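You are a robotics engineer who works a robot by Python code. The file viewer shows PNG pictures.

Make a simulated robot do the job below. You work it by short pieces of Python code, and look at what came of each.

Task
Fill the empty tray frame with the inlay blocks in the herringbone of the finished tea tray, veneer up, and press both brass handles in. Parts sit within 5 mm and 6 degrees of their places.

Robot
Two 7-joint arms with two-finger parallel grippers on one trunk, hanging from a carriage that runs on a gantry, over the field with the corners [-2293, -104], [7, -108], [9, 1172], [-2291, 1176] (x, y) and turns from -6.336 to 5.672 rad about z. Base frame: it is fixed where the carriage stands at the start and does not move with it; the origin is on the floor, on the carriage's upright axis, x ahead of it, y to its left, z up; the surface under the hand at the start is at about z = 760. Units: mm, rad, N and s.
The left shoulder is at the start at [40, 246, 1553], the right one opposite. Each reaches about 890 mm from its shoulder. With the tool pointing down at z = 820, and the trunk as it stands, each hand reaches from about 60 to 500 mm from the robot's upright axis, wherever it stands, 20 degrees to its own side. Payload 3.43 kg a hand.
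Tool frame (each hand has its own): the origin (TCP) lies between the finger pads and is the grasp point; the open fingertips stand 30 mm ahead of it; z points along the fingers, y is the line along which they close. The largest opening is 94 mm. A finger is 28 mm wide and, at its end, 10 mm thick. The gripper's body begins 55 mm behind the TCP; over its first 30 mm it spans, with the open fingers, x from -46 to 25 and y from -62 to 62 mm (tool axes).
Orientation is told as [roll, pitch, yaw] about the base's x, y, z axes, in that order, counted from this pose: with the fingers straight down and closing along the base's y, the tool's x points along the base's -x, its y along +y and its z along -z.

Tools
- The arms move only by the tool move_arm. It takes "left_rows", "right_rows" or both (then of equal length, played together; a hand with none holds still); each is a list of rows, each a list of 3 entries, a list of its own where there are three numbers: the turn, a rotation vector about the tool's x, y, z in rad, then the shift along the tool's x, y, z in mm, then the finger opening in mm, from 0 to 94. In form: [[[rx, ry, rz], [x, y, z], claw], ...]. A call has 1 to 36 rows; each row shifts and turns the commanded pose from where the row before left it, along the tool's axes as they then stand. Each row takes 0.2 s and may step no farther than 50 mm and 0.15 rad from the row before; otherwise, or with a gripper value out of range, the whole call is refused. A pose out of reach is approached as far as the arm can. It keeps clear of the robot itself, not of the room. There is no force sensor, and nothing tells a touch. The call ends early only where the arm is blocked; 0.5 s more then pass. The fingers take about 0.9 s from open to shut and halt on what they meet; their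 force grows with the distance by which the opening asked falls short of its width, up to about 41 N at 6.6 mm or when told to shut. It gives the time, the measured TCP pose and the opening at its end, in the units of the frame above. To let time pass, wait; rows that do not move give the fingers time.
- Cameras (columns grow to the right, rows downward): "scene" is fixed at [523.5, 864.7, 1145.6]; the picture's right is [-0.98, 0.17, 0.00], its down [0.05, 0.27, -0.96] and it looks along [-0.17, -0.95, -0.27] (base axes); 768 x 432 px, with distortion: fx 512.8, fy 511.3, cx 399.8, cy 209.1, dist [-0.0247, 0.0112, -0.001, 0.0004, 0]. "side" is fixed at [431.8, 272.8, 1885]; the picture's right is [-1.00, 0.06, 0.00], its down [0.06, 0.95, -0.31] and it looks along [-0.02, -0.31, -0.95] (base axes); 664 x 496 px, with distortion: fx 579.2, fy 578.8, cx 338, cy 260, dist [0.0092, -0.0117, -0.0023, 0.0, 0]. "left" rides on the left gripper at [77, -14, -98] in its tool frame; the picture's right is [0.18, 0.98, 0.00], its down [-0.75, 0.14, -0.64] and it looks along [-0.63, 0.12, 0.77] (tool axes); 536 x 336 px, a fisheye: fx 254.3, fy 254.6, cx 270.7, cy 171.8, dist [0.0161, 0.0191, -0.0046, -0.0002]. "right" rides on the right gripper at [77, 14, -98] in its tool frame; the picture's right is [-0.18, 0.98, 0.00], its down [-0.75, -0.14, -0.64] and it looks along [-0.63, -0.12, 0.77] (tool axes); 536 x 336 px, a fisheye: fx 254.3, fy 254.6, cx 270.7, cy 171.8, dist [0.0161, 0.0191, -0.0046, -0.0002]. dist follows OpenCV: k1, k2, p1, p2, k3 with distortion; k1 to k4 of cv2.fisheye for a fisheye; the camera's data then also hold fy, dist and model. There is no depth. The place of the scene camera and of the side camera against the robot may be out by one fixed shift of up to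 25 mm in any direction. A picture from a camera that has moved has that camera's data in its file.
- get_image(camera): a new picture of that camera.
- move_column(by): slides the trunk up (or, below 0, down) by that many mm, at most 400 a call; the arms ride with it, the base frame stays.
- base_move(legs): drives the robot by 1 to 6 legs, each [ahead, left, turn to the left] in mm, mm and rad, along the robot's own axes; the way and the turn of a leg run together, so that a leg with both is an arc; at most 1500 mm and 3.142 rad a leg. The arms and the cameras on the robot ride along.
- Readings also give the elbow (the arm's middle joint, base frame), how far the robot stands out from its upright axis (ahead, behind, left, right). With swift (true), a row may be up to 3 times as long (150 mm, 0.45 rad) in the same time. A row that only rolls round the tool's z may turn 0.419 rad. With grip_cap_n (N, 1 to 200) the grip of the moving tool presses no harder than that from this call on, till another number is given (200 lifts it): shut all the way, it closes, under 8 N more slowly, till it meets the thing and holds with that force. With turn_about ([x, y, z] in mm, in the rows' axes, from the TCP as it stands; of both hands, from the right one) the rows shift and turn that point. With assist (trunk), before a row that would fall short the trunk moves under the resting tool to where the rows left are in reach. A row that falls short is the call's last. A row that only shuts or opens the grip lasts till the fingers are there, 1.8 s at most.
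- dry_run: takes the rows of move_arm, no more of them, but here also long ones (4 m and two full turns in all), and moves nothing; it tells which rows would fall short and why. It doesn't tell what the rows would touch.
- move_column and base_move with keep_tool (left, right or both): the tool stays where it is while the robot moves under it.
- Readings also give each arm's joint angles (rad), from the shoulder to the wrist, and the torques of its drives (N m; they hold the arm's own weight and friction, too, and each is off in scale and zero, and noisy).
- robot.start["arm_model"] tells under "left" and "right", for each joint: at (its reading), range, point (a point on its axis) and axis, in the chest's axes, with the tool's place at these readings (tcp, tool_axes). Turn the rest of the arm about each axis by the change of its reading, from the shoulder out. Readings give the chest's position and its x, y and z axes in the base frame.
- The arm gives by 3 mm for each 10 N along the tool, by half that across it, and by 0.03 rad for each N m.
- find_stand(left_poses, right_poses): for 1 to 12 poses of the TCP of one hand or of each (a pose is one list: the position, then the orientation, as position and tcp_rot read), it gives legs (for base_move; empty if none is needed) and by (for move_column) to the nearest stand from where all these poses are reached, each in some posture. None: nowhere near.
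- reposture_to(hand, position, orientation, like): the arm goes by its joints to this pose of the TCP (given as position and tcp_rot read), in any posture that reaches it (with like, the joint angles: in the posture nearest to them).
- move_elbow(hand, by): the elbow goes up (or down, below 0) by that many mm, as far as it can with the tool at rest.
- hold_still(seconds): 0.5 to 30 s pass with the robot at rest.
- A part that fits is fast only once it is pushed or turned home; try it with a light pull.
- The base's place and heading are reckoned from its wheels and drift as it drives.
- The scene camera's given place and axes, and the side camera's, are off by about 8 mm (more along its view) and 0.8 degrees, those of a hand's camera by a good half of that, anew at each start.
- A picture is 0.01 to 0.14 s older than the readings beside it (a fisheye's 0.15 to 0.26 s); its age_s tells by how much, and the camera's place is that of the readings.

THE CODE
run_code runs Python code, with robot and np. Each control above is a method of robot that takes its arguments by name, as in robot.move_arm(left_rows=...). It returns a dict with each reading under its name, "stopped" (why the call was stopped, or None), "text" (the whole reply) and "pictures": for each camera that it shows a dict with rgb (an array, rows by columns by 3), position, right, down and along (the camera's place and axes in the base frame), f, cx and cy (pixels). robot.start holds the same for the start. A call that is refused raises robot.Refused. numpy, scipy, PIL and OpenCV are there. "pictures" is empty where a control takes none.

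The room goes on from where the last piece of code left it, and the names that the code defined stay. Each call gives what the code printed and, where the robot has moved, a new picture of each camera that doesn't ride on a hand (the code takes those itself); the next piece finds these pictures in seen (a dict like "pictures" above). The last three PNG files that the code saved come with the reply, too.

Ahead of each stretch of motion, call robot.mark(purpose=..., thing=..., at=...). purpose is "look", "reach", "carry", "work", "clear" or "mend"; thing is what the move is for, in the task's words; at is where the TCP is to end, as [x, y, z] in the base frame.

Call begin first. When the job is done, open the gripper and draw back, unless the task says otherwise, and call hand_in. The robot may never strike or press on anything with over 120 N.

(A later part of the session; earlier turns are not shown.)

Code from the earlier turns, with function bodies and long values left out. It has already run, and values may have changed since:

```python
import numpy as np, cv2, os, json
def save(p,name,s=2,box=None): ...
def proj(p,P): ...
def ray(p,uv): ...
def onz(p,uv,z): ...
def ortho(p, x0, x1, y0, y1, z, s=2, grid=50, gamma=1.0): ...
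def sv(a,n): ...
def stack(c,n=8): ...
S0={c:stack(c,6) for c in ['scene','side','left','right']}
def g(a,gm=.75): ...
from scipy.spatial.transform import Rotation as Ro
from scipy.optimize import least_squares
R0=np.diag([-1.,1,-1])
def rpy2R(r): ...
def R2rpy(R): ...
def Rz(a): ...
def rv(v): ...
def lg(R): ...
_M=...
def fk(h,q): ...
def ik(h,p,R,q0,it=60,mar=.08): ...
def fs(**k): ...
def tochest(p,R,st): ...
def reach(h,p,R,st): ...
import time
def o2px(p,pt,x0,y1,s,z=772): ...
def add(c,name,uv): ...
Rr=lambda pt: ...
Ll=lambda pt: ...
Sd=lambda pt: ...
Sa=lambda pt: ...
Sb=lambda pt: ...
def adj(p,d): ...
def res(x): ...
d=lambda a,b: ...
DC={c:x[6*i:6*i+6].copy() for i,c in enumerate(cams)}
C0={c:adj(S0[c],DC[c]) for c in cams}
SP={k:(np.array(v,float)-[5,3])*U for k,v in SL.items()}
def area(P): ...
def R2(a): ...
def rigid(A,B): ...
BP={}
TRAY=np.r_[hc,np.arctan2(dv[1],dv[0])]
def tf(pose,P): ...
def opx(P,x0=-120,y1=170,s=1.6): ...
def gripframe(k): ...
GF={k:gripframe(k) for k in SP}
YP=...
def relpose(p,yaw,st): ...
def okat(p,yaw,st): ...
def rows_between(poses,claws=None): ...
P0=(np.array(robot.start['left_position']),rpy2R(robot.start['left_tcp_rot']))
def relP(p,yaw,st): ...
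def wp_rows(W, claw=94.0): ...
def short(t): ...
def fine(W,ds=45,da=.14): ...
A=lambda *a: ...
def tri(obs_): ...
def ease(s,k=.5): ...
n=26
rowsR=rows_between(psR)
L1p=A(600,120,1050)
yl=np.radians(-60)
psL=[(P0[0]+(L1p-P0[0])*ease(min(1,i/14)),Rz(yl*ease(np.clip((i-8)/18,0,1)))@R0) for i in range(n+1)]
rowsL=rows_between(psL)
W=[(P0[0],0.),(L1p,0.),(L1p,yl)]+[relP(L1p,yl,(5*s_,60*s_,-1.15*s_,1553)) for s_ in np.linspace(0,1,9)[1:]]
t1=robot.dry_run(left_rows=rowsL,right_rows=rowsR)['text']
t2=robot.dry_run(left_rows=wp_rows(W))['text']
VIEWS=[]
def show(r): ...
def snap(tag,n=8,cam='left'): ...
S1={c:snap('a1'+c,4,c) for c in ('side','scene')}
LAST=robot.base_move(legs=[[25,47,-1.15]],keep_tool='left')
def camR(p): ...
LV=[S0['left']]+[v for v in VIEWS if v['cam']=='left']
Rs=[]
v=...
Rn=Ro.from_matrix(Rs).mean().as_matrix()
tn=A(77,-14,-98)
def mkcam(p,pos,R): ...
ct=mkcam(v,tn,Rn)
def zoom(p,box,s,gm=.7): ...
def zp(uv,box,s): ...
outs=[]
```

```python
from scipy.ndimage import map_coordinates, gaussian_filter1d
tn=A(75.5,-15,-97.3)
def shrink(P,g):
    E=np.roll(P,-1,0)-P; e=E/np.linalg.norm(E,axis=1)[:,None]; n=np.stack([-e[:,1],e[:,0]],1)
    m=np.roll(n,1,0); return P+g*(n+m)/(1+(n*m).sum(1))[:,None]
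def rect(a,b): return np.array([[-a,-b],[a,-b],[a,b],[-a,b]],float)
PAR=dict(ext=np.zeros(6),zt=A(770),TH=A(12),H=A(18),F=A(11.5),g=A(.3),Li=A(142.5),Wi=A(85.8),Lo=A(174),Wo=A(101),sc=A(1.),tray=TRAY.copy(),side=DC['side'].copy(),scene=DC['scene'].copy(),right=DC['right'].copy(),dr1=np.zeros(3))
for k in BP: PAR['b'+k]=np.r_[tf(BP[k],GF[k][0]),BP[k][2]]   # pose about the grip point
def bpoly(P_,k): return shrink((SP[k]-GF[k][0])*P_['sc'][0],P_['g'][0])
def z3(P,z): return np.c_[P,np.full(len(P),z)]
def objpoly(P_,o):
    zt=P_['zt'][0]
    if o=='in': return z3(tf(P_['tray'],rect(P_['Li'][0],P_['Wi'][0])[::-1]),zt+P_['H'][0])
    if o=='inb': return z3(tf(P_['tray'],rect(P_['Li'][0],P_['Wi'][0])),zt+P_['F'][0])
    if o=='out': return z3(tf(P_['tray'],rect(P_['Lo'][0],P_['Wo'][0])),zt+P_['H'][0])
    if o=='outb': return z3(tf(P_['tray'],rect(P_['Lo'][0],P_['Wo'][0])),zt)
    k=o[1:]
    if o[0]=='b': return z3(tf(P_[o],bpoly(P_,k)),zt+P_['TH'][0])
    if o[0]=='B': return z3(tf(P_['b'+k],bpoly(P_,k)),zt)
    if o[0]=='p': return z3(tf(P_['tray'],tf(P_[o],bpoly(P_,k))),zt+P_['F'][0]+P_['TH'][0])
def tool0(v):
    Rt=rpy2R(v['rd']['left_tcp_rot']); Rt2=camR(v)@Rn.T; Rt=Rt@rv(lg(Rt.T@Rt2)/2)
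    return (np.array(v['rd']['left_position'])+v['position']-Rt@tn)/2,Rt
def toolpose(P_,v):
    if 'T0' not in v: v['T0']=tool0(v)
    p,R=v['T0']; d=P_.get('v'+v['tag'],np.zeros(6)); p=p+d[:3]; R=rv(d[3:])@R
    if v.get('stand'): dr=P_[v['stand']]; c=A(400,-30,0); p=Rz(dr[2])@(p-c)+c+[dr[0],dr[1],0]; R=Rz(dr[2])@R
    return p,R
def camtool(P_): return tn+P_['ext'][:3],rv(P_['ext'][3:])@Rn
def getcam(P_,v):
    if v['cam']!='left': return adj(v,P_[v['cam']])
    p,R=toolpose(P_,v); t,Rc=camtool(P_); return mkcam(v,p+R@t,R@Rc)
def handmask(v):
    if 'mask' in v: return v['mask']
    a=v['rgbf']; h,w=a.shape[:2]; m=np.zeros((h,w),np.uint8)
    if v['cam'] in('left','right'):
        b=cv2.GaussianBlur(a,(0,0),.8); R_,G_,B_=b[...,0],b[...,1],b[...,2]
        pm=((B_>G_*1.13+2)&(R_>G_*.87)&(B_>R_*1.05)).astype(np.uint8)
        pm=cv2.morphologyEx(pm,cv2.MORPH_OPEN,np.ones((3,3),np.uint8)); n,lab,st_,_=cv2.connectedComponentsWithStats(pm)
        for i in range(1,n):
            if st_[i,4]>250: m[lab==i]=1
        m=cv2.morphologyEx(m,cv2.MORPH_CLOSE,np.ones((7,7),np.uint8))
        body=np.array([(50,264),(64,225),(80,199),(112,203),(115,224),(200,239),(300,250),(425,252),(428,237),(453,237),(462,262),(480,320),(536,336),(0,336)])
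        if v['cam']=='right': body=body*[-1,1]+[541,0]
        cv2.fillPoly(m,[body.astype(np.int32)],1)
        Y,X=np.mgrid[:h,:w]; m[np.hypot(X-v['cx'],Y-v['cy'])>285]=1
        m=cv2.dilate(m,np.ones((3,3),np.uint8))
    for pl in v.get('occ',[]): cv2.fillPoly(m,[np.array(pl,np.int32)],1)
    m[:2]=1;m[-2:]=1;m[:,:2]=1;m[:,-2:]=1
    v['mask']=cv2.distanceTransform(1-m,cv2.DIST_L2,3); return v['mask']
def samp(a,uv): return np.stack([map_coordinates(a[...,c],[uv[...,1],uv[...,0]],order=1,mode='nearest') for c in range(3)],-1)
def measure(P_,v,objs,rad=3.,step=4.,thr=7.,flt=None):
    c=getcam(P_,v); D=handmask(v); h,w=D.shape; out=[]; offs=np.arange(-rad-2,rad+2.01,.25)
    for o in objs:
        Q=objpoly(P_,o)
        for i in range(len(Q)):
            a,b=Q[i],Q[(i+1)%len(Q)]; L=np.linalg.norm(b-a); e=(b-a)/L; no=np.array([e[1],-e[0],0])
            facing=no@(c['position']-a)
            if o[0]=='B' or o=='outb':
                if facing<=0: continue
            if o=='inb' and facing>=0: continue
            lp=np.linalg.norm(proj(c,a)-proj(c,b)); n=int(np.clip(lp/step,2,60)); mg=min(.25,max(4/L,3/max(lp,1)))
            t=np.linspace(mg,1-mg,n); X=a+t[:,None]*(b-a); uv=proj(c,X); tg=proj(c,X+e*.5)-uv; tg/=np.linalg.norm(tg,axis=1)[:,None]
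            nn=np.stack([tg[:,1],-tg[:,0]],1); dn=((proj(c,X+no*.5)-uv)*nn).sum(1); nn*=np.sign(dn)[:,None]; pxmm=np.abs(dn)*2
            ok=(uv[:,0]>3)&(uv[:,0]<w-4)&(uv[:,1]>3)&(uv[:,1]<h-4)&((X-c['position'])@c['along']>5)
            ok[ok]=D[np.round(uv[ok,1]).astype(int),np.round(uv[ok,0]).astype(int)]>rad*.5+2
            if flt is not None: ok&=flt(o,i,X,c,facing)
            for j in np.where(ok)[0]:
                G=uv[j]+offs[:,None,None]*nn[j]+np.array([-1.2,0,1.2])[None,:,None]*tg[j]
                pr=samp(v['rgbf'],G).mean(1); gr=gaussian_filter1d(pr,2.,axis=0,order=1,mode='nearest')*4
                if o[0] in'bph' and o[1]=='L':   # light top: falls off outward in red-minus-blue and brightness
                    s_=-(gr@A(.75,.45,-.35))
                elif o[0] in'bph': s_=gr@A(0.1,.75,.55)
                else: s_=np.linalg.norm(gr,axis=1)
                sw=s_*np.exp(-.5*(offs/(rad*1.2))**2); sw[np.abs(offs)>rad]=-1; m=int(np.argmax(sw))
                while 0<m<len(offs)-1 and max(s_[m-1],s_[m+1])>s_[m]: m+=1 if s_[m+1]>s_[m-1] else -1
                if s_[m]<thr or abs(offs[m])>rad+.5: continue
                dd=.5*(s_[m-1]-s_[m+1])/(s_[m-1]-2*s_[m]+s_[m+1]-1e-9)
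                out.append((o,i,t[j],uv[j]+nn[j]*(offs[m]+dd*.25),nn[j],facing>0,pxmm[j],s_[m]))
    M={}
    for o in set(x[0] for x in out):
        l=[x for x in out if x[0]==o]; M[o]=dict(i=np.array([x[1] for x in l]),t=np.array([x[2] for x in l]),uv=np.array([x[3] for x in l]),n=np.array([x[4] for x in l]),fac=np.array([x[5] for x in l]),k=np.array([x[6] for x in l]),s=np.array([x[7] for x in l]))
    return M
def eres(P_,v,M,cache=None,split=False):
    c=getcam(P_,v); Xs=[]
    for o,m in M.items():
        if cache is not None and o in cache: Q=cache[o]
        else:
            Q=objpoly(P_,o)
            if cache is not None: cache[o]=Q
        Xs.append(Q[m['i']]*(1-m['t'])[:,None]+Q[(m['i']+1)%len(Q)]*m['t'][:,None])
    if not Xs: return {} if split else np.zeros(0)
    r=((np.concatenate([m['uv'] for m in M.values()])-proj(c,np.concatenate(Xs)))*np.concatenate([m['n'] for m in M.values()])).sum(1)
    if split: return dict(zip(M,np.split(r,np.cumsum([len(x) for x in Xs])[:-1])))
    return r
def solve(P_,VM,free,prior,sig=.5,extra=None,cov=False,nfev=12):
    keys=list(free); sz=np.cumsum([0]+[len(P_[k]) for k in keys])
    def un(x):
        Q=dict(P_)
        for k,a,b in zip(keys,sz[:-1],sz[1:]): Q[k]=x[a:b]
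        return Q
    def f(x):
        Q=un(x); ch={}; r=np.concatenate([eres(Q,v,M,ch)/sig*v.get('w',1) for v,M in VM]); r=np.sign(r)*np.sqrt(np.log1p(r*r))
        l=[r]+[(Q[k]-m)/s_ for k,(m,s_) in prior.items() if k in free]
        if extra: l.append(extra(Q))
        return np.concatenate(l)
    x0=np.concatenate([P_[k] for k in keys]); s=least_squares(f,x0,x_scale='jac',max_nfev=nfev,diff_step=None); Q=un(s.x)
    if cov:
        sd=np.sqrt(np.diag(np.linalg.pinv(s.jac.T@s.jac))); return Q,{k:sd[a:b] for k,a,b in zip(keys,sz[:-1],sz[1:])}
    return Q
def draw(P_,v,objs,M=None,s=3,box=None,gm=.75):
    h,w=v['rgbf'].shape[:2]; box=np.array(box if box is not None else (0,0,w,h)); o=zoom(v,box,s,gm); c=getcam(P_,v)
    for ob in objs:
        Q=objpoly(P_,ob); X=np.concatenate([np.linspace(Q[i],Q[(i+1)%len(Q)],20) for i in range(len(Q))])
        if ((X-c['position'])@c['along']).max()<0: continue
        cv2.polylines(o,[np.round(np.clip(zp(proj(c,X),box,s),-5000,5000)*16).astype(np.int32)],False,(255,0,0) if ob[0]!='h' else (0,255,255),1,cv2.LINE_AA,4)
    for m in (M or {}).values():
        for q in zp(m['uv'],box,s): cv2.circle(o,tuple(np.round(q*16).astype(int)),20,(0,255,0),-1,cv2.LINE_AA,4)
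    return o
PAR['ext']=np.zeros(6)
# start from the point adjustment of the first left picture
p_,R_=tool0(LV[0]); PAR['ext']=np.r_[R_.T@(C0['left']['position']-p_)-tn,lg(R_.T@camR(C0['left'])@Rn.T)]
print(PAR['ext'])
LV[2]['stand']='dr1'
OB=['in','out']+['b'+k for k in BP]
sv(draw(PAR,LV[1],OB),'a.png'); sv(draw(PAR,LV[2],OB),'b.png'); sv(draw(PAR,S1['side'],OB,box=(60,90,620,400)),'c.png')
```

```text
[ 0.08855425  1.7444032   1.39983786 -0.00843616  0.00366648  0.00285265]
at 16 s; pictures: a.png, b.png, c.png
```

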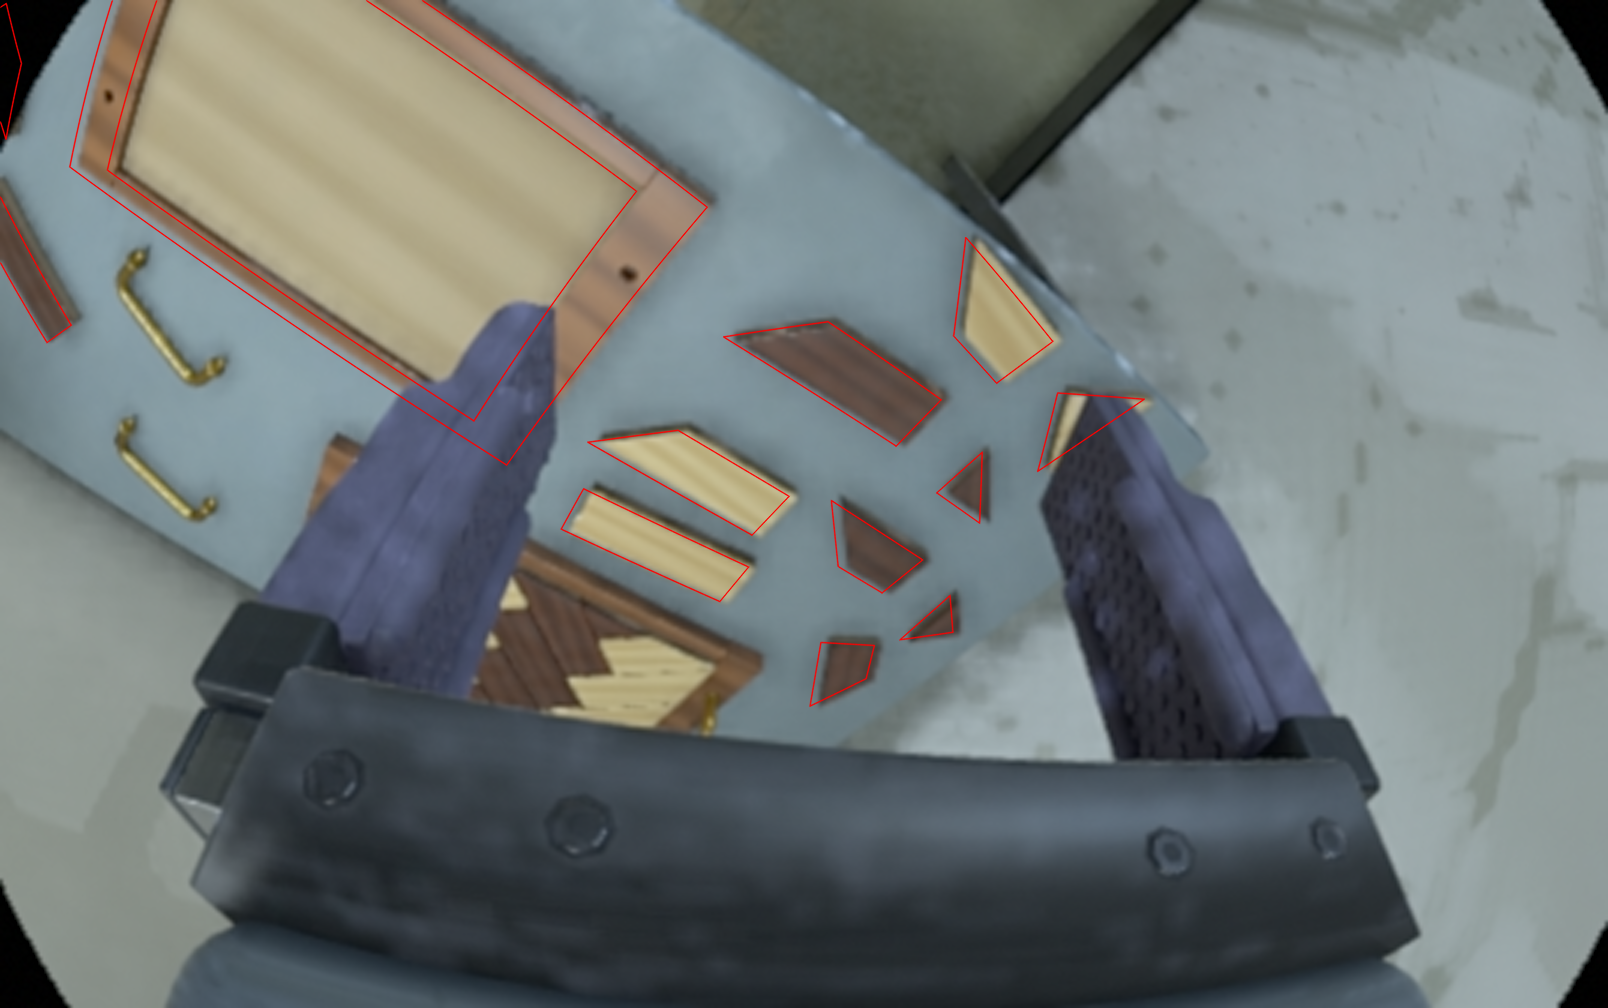

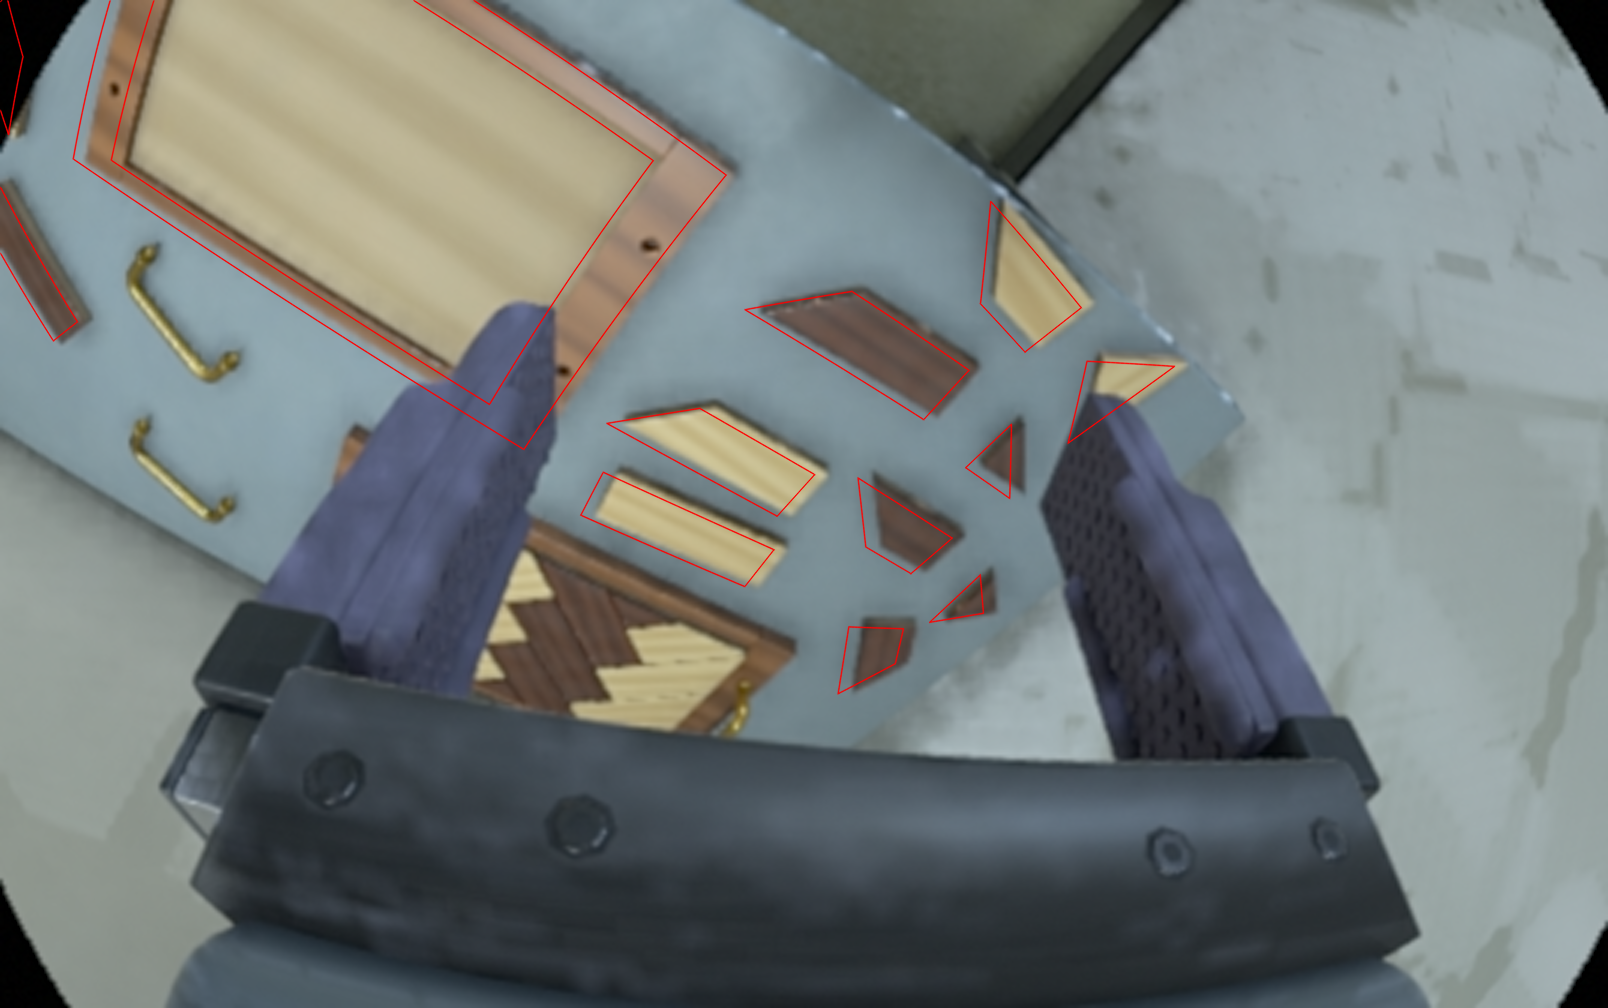

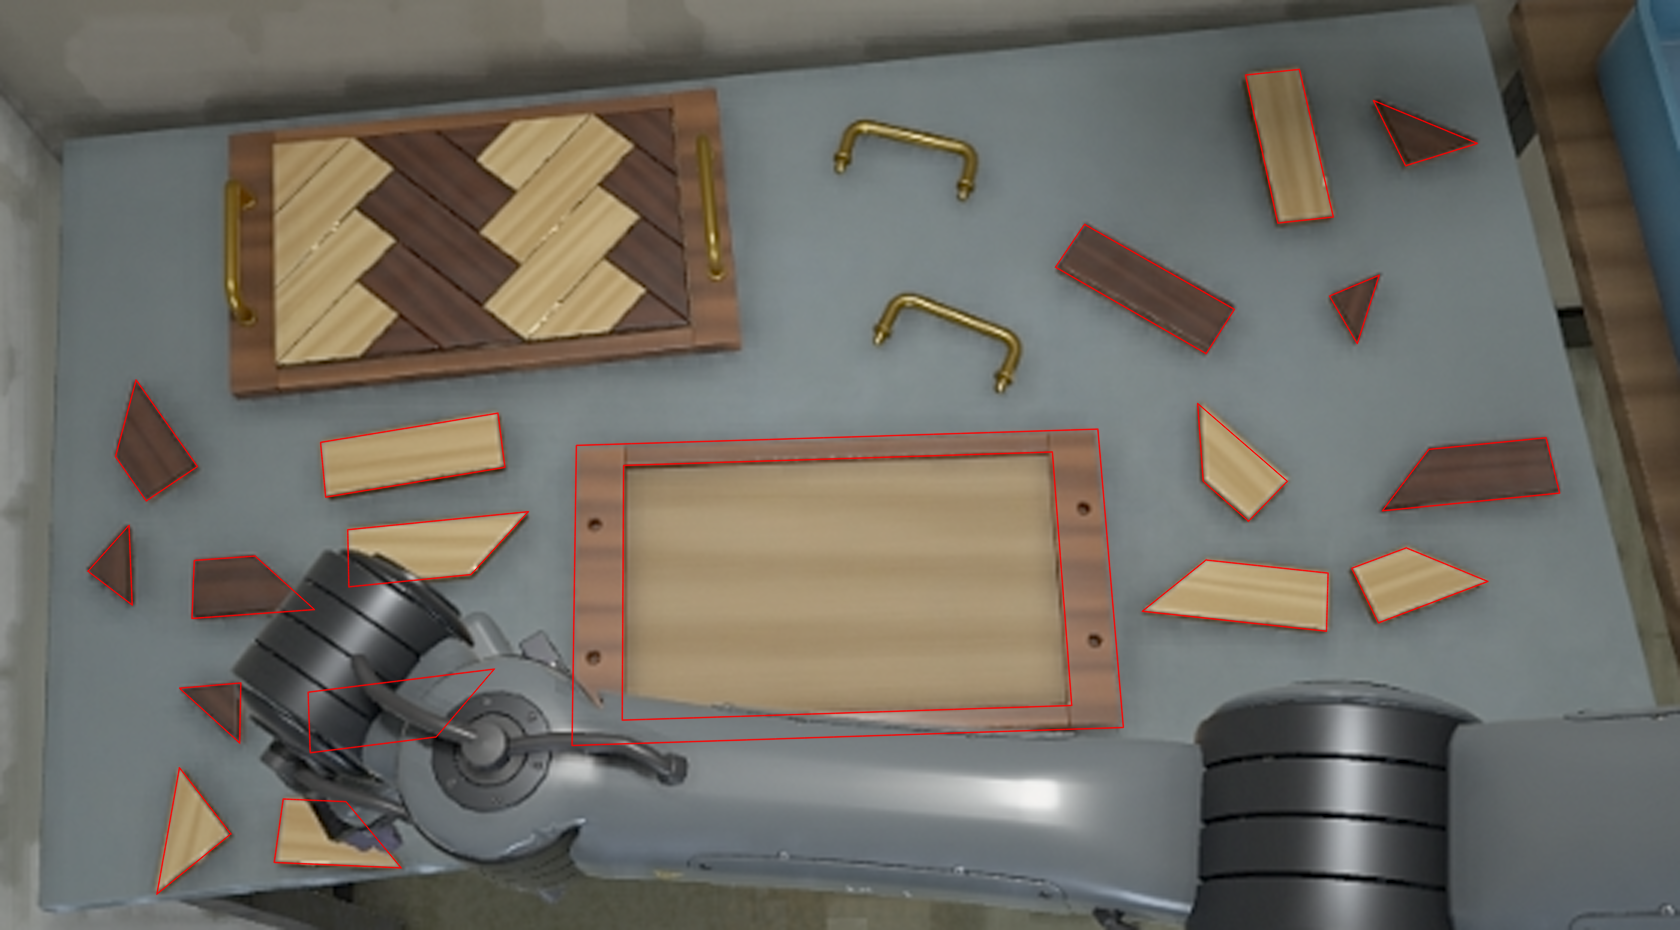

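```python
S1['side']['occ']=[[(135,312),(168,270),(215,290),(245,298),(262,319),(460,333),(470,316),(664,320),(664,496),(150,400)]]
S0['side']['occ']=[[(181,335),(190,280),(230,275),(260,295),(305,286),(340,303),(520,333),(560,320),(664,330),(664,496),(200,400)]]
S0['right']['tag']='r0'; S0['side']['tag']='s0'
for v in LV: PAR['v'+v['tag']]=np.zeros(6)
BL=['b'+k for k in BP]
VP=(np.zeros(6),A(.8,.8,.8,.002,.002,.002))
def align(P_,v,objs,rads=(6,4,2.5),key=None,pr=None):
    key=key or 'v'+v['tag']; P_=dict(P_); P_.setdefault(key,np.zeros(6))
    for rad in rads:
        M=measure(P_,v,objs,rad); P_=solve(P_,[(v,M)],[key],{key:pr or (np.zeros(6),A(6,6,4,.01,.01,.01))},sig=max(.5,rad/4))
    return P_
t0=time.time()
for v in LV: PAR=align(PAR,v,BL); print(v['tag'],PAR['v'+v['tag']].round(3))
PRI=dict(ext=(np.zeros(6),A(4,4,4,.008,.008,.008)),zt=(765,15),TH=(12.3,.5),H=(18,1),F=(11.5,1),g=(.3,.5),Li=(142.5,2),Wi=(86,2),Lo=(173,3),Wo=(100,3),sc=(1,.02),dr1=(np.zeros(3),A(8,8,.015)),
 side=(np.zeros(6),A(15,15,15,.012,.012,.012)),scene=(np.zeros(6),A(15,15,15,.012,.012,.012)),right=(np.zeros(6),A(4,4,4,.008,.008,.008)))
for v in LV: PRI['v'+v['tag']]=VP
for k in BL: PRI[k]=(PAR[k].copy(),A(15,15,.2))
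VS=LV+[S0['side'],S1['side'],S0['right']]
PAR['Lo']=A(173);PAR['Wo']=A(99)
for it,rad in enumerate((2.5,2)):
    VM=[(v,measure(PAR,v,BL+['in','out'],rad,step=6)) for v in VS]
    PAR,sd=solve(PAR,VM,['ext','zt','g','Li','Wi','Lo','Wo','sc','H','tray','side','right','dr1']+BL+['v'+v['tag'] for v in LV],PRI,cov=True,nfev=15)
    print(time.time()-t0,[round(np.median(np.abs(eres(PAR,v,M))),2) for v,M in VM])
for k in ['ext','zt','g','Li','Wi','Lo','Wo','sc','H','tray','side','right','dr1']+['v'+v['tag'] for v in LV]: print(k,PAR[k].round(4),sd[k].round(3))
sv(draw(PAR,LV[2],OB,VM[2][1]),'b.png')
```

```text
a0 [ 3.506e+00  6.290e-01  1.410e-01  1.000e-03  8.000e-03 -4.000e-03]
a1 [-2.187e+00 -4.940e+00 -9.910e-01  3.000e-03  3.000e-03 -2.000e-03]
a2 [-3.280e+00 -5.362e+00 -4.850e-01  1.000e-03  2.000e-03 -1.000e-02]
10.631983995437622 [np.float64(0.16), np.float64(0.2), np.float64(0.2), np.float64(0.2), np.float64(0.19), np.float64(0.26)]
20.273083686828613 [np.float64(0.11), np.float64(0.18), np.float64(0.16), np.float64(0.19), np.float64(0.19), np.float64(0.2)]
ext [-5.0164e+00  8.4910e-01  2.2810e-01 -9.7000e-03  8.5000e-03  4.7000e-03] [1.416e+00 1.399e+00 2.831e+00 2.000e-03 2.000e-03 4.000e-03]
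zt [766.791] [3.512]
g [-0.054] [0.097]
Li [140.322] [0.735]
Wi [81.9057] [0.448]
Lo [174.5771] [0.905]
Wo [99.365] [0.519]
sc [0.994] [0.006]
H [16.1329] [0.459]
tray [ 4.106859e+02 -3.023480e+01 -2.280000e-02] [1.347 1.356 0.004]
side [-3.7478e+00  2.8853e+00 -4.3147e+00  7.3000e-03 -4.5000e-03  2.5000e-03] [3.489e+00 4.399e+00 4.848e+00 4.000e-03 3.000e-03 4.000e-03]
right [ 3.8173e+00 -6.2584e+00  3.6450e-01  2.9000e-03  2.8000e-03 -4.8000e-03] [1.809e+00 2.010e+00 2.855e+00 3.000e-03 2.000e-03 4.000e-03]
dr1 [-2.4792  0.3983 -0.0083] [1.242 1.333 0.003]
va0 [ 1.872e-01  6.137e-01  1.898e-01  2.000e-03 -1.200e-03 -5.000e-04] [0.763 0.762 0.617 0.002 0.002 0.002]
va1 [-4.706e-01 -3.052e-01 -4.281e-01  1.000e-03  1.700e-03  4.000e-04] [0.76  0.76  0.562 0.002 0.001 0.002]
va2 [-2.48e-02  3.80e-03  2.31e-01 -1.00e-04  5.00e-04 -2.00e-04] [0.796 0.796 0.56  0.002 0.001 0.002]
at 16 s; pictures: b.png
```

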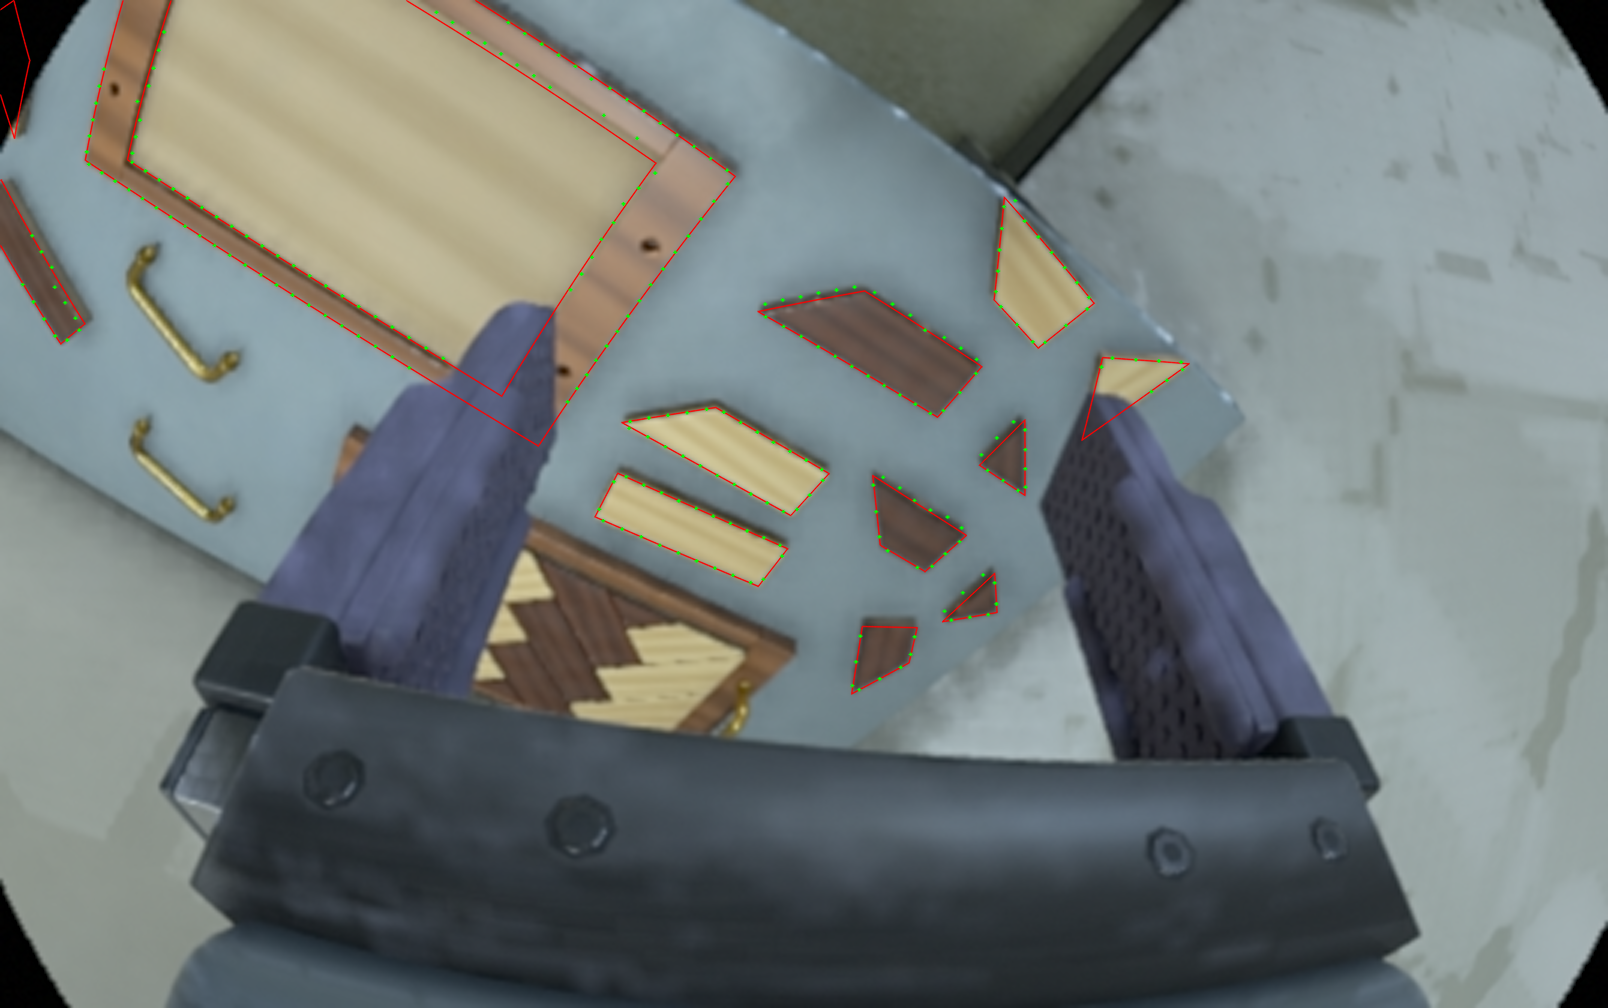

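```python
def simpath(q,ps,st,sub=2):
    out=[];q=np.array(q,float)
    for (p0,Ra),(p1,Rb) in zip(ps[:-1],ps[1:]):
        for s_ in np.linspace(0,1,sub+1)[1:]:
            pc,Rc=tochest(p0+(p1-p0)*s_,Ra@rv(lg(Ra.T@Rb)*s_),st); q,e=ik('left',pc,Rc,q,15,mar=.02)
        out.append(np.r_[q,e])
    return np.array(out)
print(simpath(_M['left']['at'],psL,(0,0,0,1553))[-1].round(3))
print(LV[1]['rd']['left_joint angles'])
ps=fine([(L1p,yl)]+[relP(L1p,yl,(5*s_,26*s_,-1.18*s_,1553)) for s_ in np.linspace(0,1,9)[1:]])
print(simpath(LV[1]['rd']['left_joint angles'],ps,(0,0,0,1553))[-1].round(3)); print(LAST['left_joint angles'])
```

```text
[ 0.622 -0.077 -0.166  0.877 -0.465 -1.493 -0.404  0.02 ]
[0.628, -0.075, -0.168, 0.864, -0.463, -1.487, -0.403]
[ 0.08  -0.11   1.479  1.826 -0.536 -1.748 -0.818  0.008]
[0.066, -0.113, 1.421, 1.822, -0.501, -1.74, -0.82]
at 16 s; pictures: none, as the robot has not moved
```

```python
ORDER=['L8','L7','L6','L5','D9','D8','D7','D6','D5','L4','L3','L2','L1','D4','D3']
def swivel(q,pc,Rc,amt):
    q=np.array(q,float)
    for i in range(int(abs(amt)/.03)):
        pp,RR,pts,axs=fk('left',q); J=np.vstack([np.cross(axs,pp-pts).T,300*axs.T]); nv=np.linalg.svd(J)[2][-1]
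        sh,el,wr=pts[1],pts[3],pts[5]; _,_,p2,_=fk('left',q+nv*1e-3); out=np.cross(A(0,0,1),wr-sh)
        nv*=np.sign((p2[3]-el)@out); q,e=ik('left',pc,Rc,q+nv*.03*np.sign(amt),10,mar=.02)
    return q
st=(5,26,-1.181,1350)
def seqsim(q,order,st,first=None):
    cur=(np.r_[PAR['bL8'][:2],835],np.radians(-97)); 
    for k in order:
        pk=PAR['b'+k][:2]; pl=tf(PAR['tray'],GF[k][0]); y0,y1=np.radians(YP[k])
        W=[cur,(np.r_[pk,835],y0),(np.r_[pk,804],y0),(np.r_[pk,835],y0),(np.r_[pl,840],y1),(np.r_[pl,815],y1),(np.r_[pl,840],y1)]; cur=W[-1]
        Q=simpath(q,fine(W,60,.25),st,1); q=Q[-1,:7]
        el=np.array([fk('left',x[:7])[2][3] for x in Q])
        print(k,'J1 %.2f J2 %.2f J3 %.2f..%.2f J4 %.2f..%.2f J5 %.2f..%.2f J6 %.2f J7 %.2f..%.2f err %.0f elbow r %.0f'%(Q[:,0].min(),Q[:,1].min(),Q[:,2].min(),Q[:,2].max(),Q[:,3].min(),Q[:,3].max(),Q[:,4].min(),Q[:,4].max(),Q[:,5].min(),Q[:,6].min(),Q[:,6].max(),Q[:,7].max(),np.hypot(el[:,0],el[:,1]).min()))
q=simpath(LAST['left_joint angles'],fine([(A(604.6,102.5,844),-1.074),(np.r_[PAR['bL8'][:2],835],np.radians(-97))]),st)[-1,:7]; print(q.round(2))
seqsim(q,ORDER,st)
pc,Rc=tochest(np.r_[PAR['bL8'][:2],835],Rz(np.radians(-97))@R0,st)
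q2=swivel(q,pc,Rc,.9); print(q2.round(2),fk('left',q)[2][3],fk('left',q2)[2][3]); seqsim(q2,ORDER,st)
```

```text
[ 0.17  0.66  1.17  0.77 -0.56 -1.42 -1.21]
L8 J1 -0.15 J2 -0.01 J3 0.41..1.20 J4 0.61..1.84 J5 -0.58..0.58 J6 -1.73 J7 -1.25..1.00 err 0 elbow r 256
L7 J1 -0.07 J2 -0.26 J3 0.56..0.99 J4 1.35..1.91 J5 -0.87..0.45 J6 -1.74 J7 -1.33..0.72 err 0 elbow r 192
L6 J1 -0.90 J2 -0.38 J3 -1.28..0.92 J4 1.93..2.32 J5 -0.81..0.40 J6 -1.71 J7 -1.08..2.07 err 0 elbow r 143
L5 J1 -0.15 J2 -0.38 J3 0.88..1.48 J4 1.17..2.01 J5 -1.20..0.22 J6 -1.76 J7 -1.49..0.69 err 0 elbow r 173
D9 J1 -0.35 J2 -0.38 J3 0.81..1.43 J4 0.77..2.14 J5 -1.10..0.26 J6 -1.77 J7 -1.29..0.14 err 0 elbow r 148
D8 J1 -0.43 J2 -0.38 J3 0.69..1.03 J4 1.36..2.17 J5 0.01..0.27 J6 -1.71 J7 -0.63..0.01 err 0 elbow r 153
D7 J1 -0.62 J2 -0.29 J3 -0.70..0.50 J4 1.82..2.21 J5 0.24..0.36 J6 -1.70 J7 -0.41..0.91 err 0 elbow r 188
D6 J1 -0.75 J2 -0.20 J3 -1.62..0.32 J4 1.81..2.28 J5 0.29..0.57 J6 -1.71 J7 -0.27..2.30 err 0 elbow r 220
D5 J1 -0.54 J2 -0.04 J3 -0.97..0.11 J4 1.74..2.16 J5 -0.04..0.65 J6 -1.70 J7 -0.16..0.49 err 0 elbow r 249
L4 J1 -0.63 J2 0.06 J3 -1.87..-0.07 J4 2.02..2.25 J5 0.69..1.08 J6 -1.68 J7 0.65..2.62 err 0 elbow r 275
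L3 J1 -0.63 J2 -0.23 J3 -0.82..0.30 J4 1.40..2.23 J5 -0.27..1.00 J6 -1.71 J7 -1.28..1.10 err 0 elbow r 207
L2 J1 -0.69 J2 -0.29 J3 0.00..0.64 J4 1.15..2.24 J5 -0.18..1.24 J6 -1.75 J7 -1.19..0.73 err 0 elbow r 196
L1 J1 -0.83 J2 -0.38 J3 -1.20..0.23 J4 2.05..2.32 J5 0.52..1.18 J6 -1.61 J7 0.57..1.02 err 8 elbow r 205
D4 J1 -0.87 J2 -0.28 J3 -0.86..0.02 J4 1.16..2.32 J5 -0.75..0.70 J6 -1.71 J7 -0.91..0.97 err 0 elbow r 185
D3 J1 -0.76 J2 -0.18 J3 -0.13..0.85 J4 0.65..2.27 J5 0.25..0.35 J6 -1.71 J7 -0.18..0.29 err 0 elbow r 212
[ 0.13  0.88  0.89  0.49 -1.   -1.1  -0.68] [  94.06932264  476.04560832 -244.95981156] [  85.78150307  522.42848596 -193.28593179]
L8 J1 -0.01 J2 -0.18 J3 0.82..1.29 J4 0.35..1.81 J5 -1.37..-0.82 J6 -1.77 J7 -0.86..1.96 err 0 elbow r 223
L7 J1 0.10 J2 -0.29 J3 0.92..1.29 J4 1.21..1.83 J5 -1.45..-0.94 J6 -1.87 J7 -1.03..1.66 err 0 elbow r 213
L6 J1 -0.90 J2 -0.38 J3 -1.28..1.16 J4 1.93..2.32 J5 -1.29..0.40 J6 -1.79 J7 -0.83..2.07 err 0 elbow r 143
L5 J1 -0.15 J2 -0.38 J3 0.88..1.48 J4 1.17..2.01 J5 -1.20..0.22 J6 -1.76 J7 -1.49..0.69 err 0 elbow r 173
D9 J1 -0.35 J2 -0.38 J3 0.81..1.43 J4 0.77..2.14 J5 -1.10..0.26 J6 -1.77 J7 -1.29..0.14 err 0 elbow r 148
D8 J1 -0.43 J2 -0.38 J3 0.69..1.03 J4 1.36..2.17 J5 0.01..0.27 J6 -1.71 J7 -0.63..0.01 err 0 elbow r 153
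D7 J1 -0.62 J2 -0.29 J3 -0.70..0.50 J4 1.82..2.21 J5 0.24..0.36 J6 -1.70 J7 -0.41..0.91 err 0 elbow r 188
D6 J1 -0.75 J2 -0.20 J3 -1.62..0.32 J4 1.81..2.28 J5 0.29..0.57 J6 -1.71 J7 -0.27..2.30 err 0 elbow r 220
D5 J1 -0.54 J2 -0.04 J3 -0.97..0.11 J4 1.74..2.16 J5 -0.04..0.65 J6 -1.70 J7 -0.16..0.49 err 0 elbow r 249
L4 J1 -0.63 J2 0.06 J3 -1.87..-0.07 J4 2.02..2.25 J5 0.69..1.08 J6 -1.68 J7 0.65..2.62 err 0 elbow r 275
L3 J1 -0.63 J2 -0.23 J3 -0.82..0.30 J4 1.40..2.23 J5 -0.27..1.00 J6 -1.71 J7 -1.28..1.10 err 0 elbow r 207
L2 J1 -0.69 J2 -0.29 J3 0.00..0.64 J4 1.15..2.24 J5 -0.18..1.24 J6 -1.75 J7 -1.19..0.73 err 0 elbow r 196
L1 J1 -0.83 J2 -0.38 J3 -1.20..0.23 J4 2.05..2.32 J5 0.52..1.18 J6 -1.61 J7 0.57..1.02 err 8 elbow r 205
D4 J1 -0.87 J2 -0.28 J3 -0.86..0.02 J4 1.16..2.32 J5 -0.75..0.70 J6 -1.71 J7 -0.91..0.97 err 0 elbow r 185
D3 J1 -0.76 J2 -0.18 J3 -0.13..0.85 J4 0.65..2.27 J5 0.25..0.35 J6 -1.71 J7 -0.18..0.29 err 0 elbow r 212
at 16 s; pictures: none, as the robot has not moved
```

```python
robot.mark(purpose='reach',thing='large light triangle inlay block',at=[824,108,806])
LAST=robot.move_column(by=-200); print(LAST['text'])
v=snap('a3'); v['stand']='dr1'; LV.append(v); PAR['va3']=np.zeros(6); PRI['va3']=VP
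sv(draw(PAR,v,OB),'a.png')
```

```text
t: 18.6
left_position: [603.8, 103.4, 848.9]
left_tcp_rot: [-0.001, -0.001, -1.074]
left_gripper_width: 94.0
left_joint angles: [0.063, -0.113, 1.419, 1.819, -0.499, -1.735, -0.82]
left_joint torques: [2.88, 9.83, -0.81, 9.01, -0.05, -0.01, 0.08]
left_elbow: [252.9, 53.8, 1017.1]
right_position: [-106.5, -307.1, 1300.1]
right_tcp_rot: [-3.018, -0.178, 2.02]
right_gripper_width: 93.9
right_joint angles: [-0.604, 0.129, 0.009, 2.414, -0.037, 1.159, -0.021]
right_joint torques: [-1.52, 1.21, 0.91, 7.96, 0.29, 0.58, -0.33]
right_elbow: [-309.0, 27.7, 1065.0]
trunk travel left (down, up): [-507.0, 274.0]
robot x, y, heading: [5.0, 26.0, -1.181]
stands out: [346.0, 191.0, 645.0, 346.0]
chest position: [7.4, 23.9, 1355.6]
chest axes: [[0.3801, -0.925, -0.0001], [0.925, 0.3801, 0.0], [0.0, -0.0001, 1.0]]
at 19 s; pictures: scene, side, a.png
```

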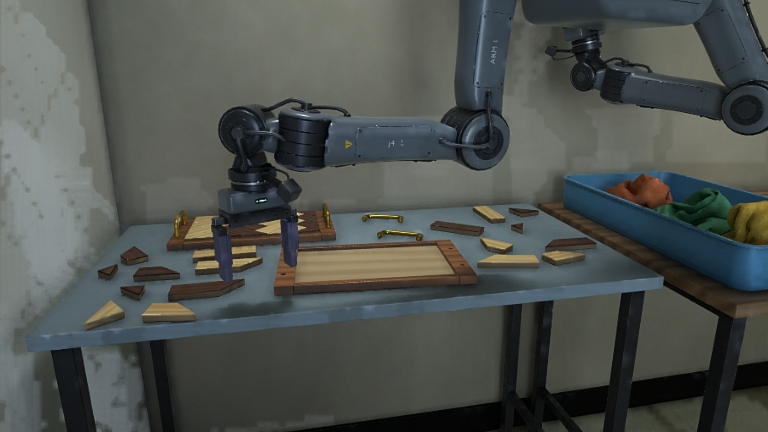

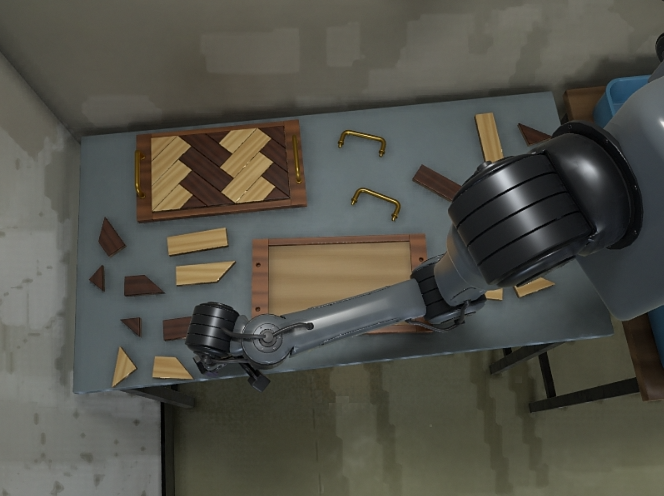

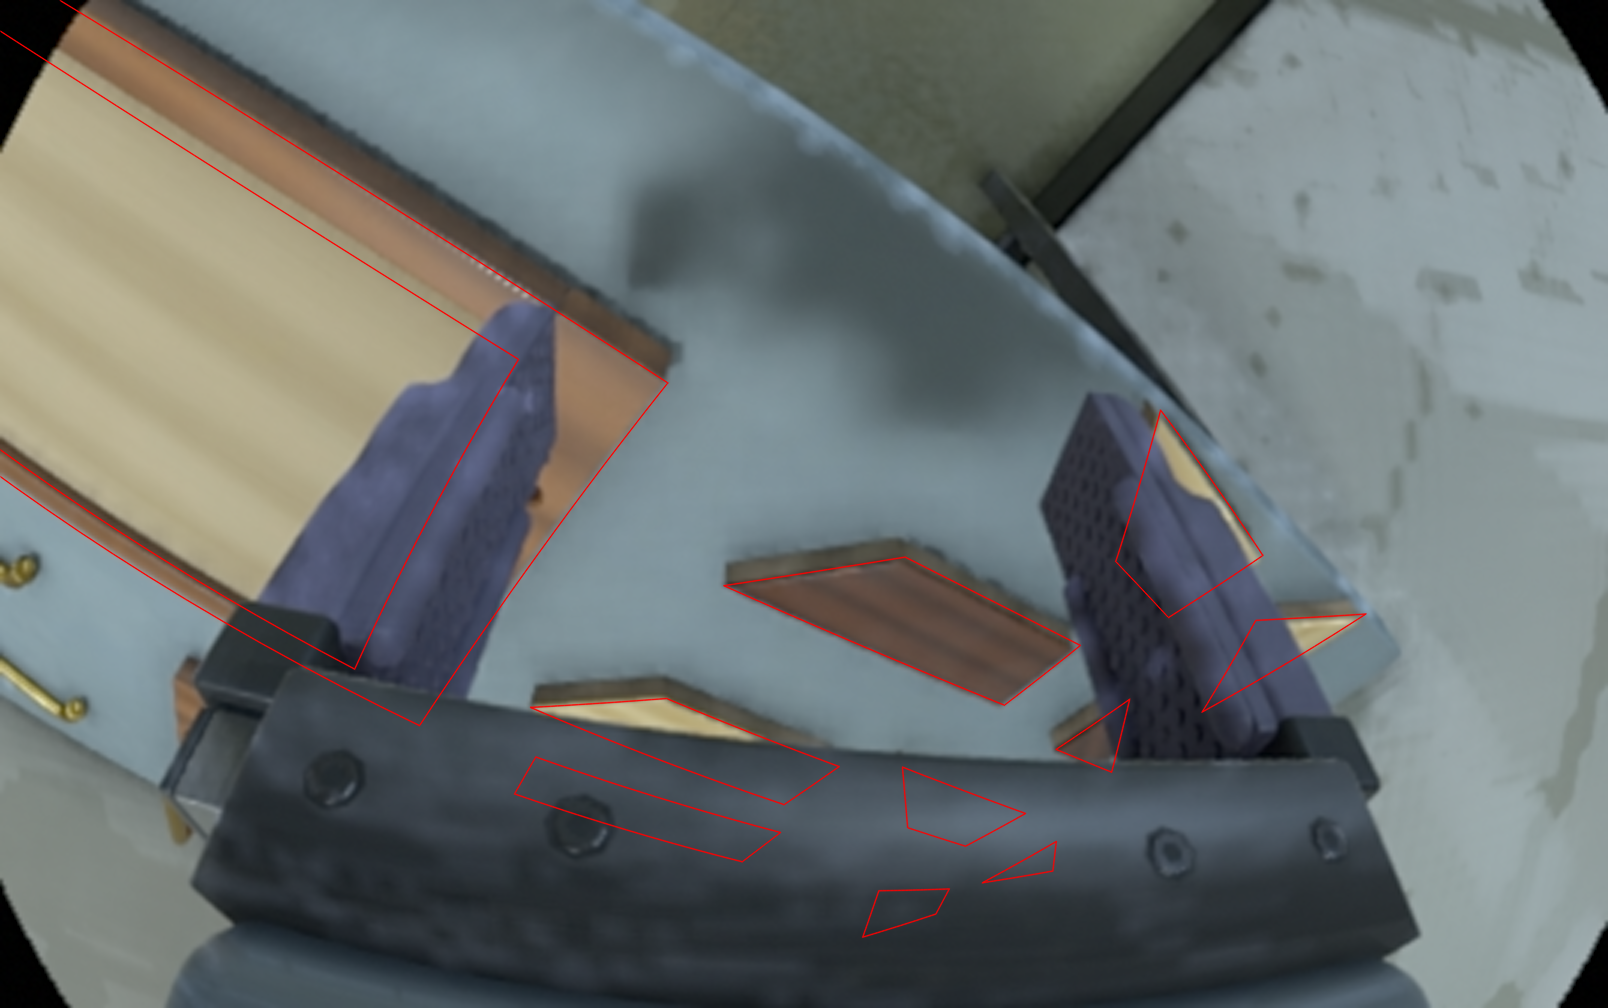

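```python
def flt0(o,i,X,c,facing):
    ok=np.ones(len(X),bool)
    if o in('in','out') and facing>0: ok[:]=False
    if o[0] in 'bph' and o[1]=='D' and facing>0: ok[:]=False
    if o[0]=='B': ok[:]=False
    if o=='inb':
        ok&=np.linalg.norm(proj(c,X)-proj(c,X+[0,0,6]),axis=1)>0
    return ok
FR=['in','inb','out']
PAR['Wi']=A(84.5); PAR['Li']=A(141.5); PAR['F']=A(10.5)
PAR=align(PAR,LV[3],BL,rads=(3,2),pr=VP)
VS=LV+[S0['side'],S1['side'],S0['right']]
GL=['ext','zt','g','Li','Wi','Lo','Wo','sc','H','F','tray','side','right','dr1']
for it,rad in enumerate((2.5,2)):
    VM=[(v,measure(PAR,v,BL+FR,rad,step=6,flt=flt0)) for v in VS]
    PAR,sd=solve(PAR,VM,GL+BL+['v'+v['tag'] for v in LV],PRI,cov=True,nfev=10)
    print([round(np.median(np.abs(eres(PAR,v,M))),2) for v,M in VM])
np.set_printoptions(suppress=True,linewidth=200)
for k in GL+['v'+v['tag'] for v in LV]: print(k,PAR[k].round(4),sd[k].round(3))
sv(draw(PAR,LV[3],BL+FR,VM[3][1]),'b.png')
t_,Rc_=camtool(PAR); ct=mkcam(LV[0],t_,Rc_)
FC={'lf':(np.array([329,104])/6-.5+[130,85]),'lb':(np.array([331,368])/6-.5+[130,85]),'rf':(np.array([1128-960,96])/6-.5+[335,115]),'rb':(np.array([1031-960,319])/6-.5+[335,115])}
for z in (24,27,30,33): print(z,{k:onz(ct,uv,z)[0,:2].round(1).tolist() for k,uv in FC.items()})
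```

```text
[np.float64(0.09), np.float64(0.12), np.float64(0.11), np.float64(0.12), np.float64(0.1), np.float64(0.09), np.float64(0.1)]
[np.float64(0.09), np.float64(0.11), np.float64(0.11), np.float64(0.11), np.float64(0.09), np.float64(0.09), np.float64(0.1)]
ext [-3.1643  1.9209  2.9225 -0.0064  0.0036  0.004 ] [1.384 1.341 2.831 0.001 0.002 0.004]
zt [765.3786] [3.111]
g [0.3122] [0.112]
Li [141.4625] [0.52]
Wi [85.8775] [0.338]
Lo [174.8378] [0.628]
Wo [100.7985] [0.417]
sc [1.0006] [0.005]
H [16.1623] [0.412]
F [10.9029] [0.403]
tray [410.4386 -29.0793  -0.0224] [1.296 1.337 0.004]
side [-1.3169  7.3524 -5.1576  0.0035 -0.0019  0.0029] [3.717 4.351 4.102 0.004 0.003 0.004]
right [ 4.5355 -4.8973  3.2472 -0.0011  0.0087 -0.0069] [1.818 1.791 2.853 0.003 0.003 0.004]
dr1 [-2.1512  0.6204 -0.009 ] [1.072 1.161 0.002]
va0 [0.0895 0.5637 0.0274 0.0024 0.     0.0007] [0.762 0.763 0.616 0.002 0.002 0.002]
va1 [-0.3814 -0.2775 -0.8459  0.0012  0.0004 -0.0008] [0.76  0.758 0.517 0.002 0.001 0.002]
va2 [-0.1617 -0.0088  0.1017  0.0001 -0.0001 -0.0011] [0.606 0.62  0.508 0.002 0.001 0.002]
va3 [ 0.1402  0.0148  0.6007 -0.0021  0.0016  0.0009] [0.606 0.62  0.679 0.002 0.002 0.002]
24 {'lf': [14.1, -46.9], 'lb': [-13.9, -46.9], 'rf': [14.0, 50.7], 'rb': [-13.1, 50.8]}
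27 {'lf': [12.6, -47.8], 'lb': [-16.0, -47.8], 'rf': [12.6, 52.3], 'rb': [-15.3, 52.4]}
30 {'lf': [11.1, -48.6], 'lb': [-18.2, -48.7], 'rf': [11.1, 54.0], 'rb': [-17.4, 54.1]}
33 {'lf': [9.7, -49.5], 'lb': [-20.4, -49.5], 'rf': [9.6, 55.6], 'rb': [-19.6, 55.7]}
at 19 s; pictures: b.png
```

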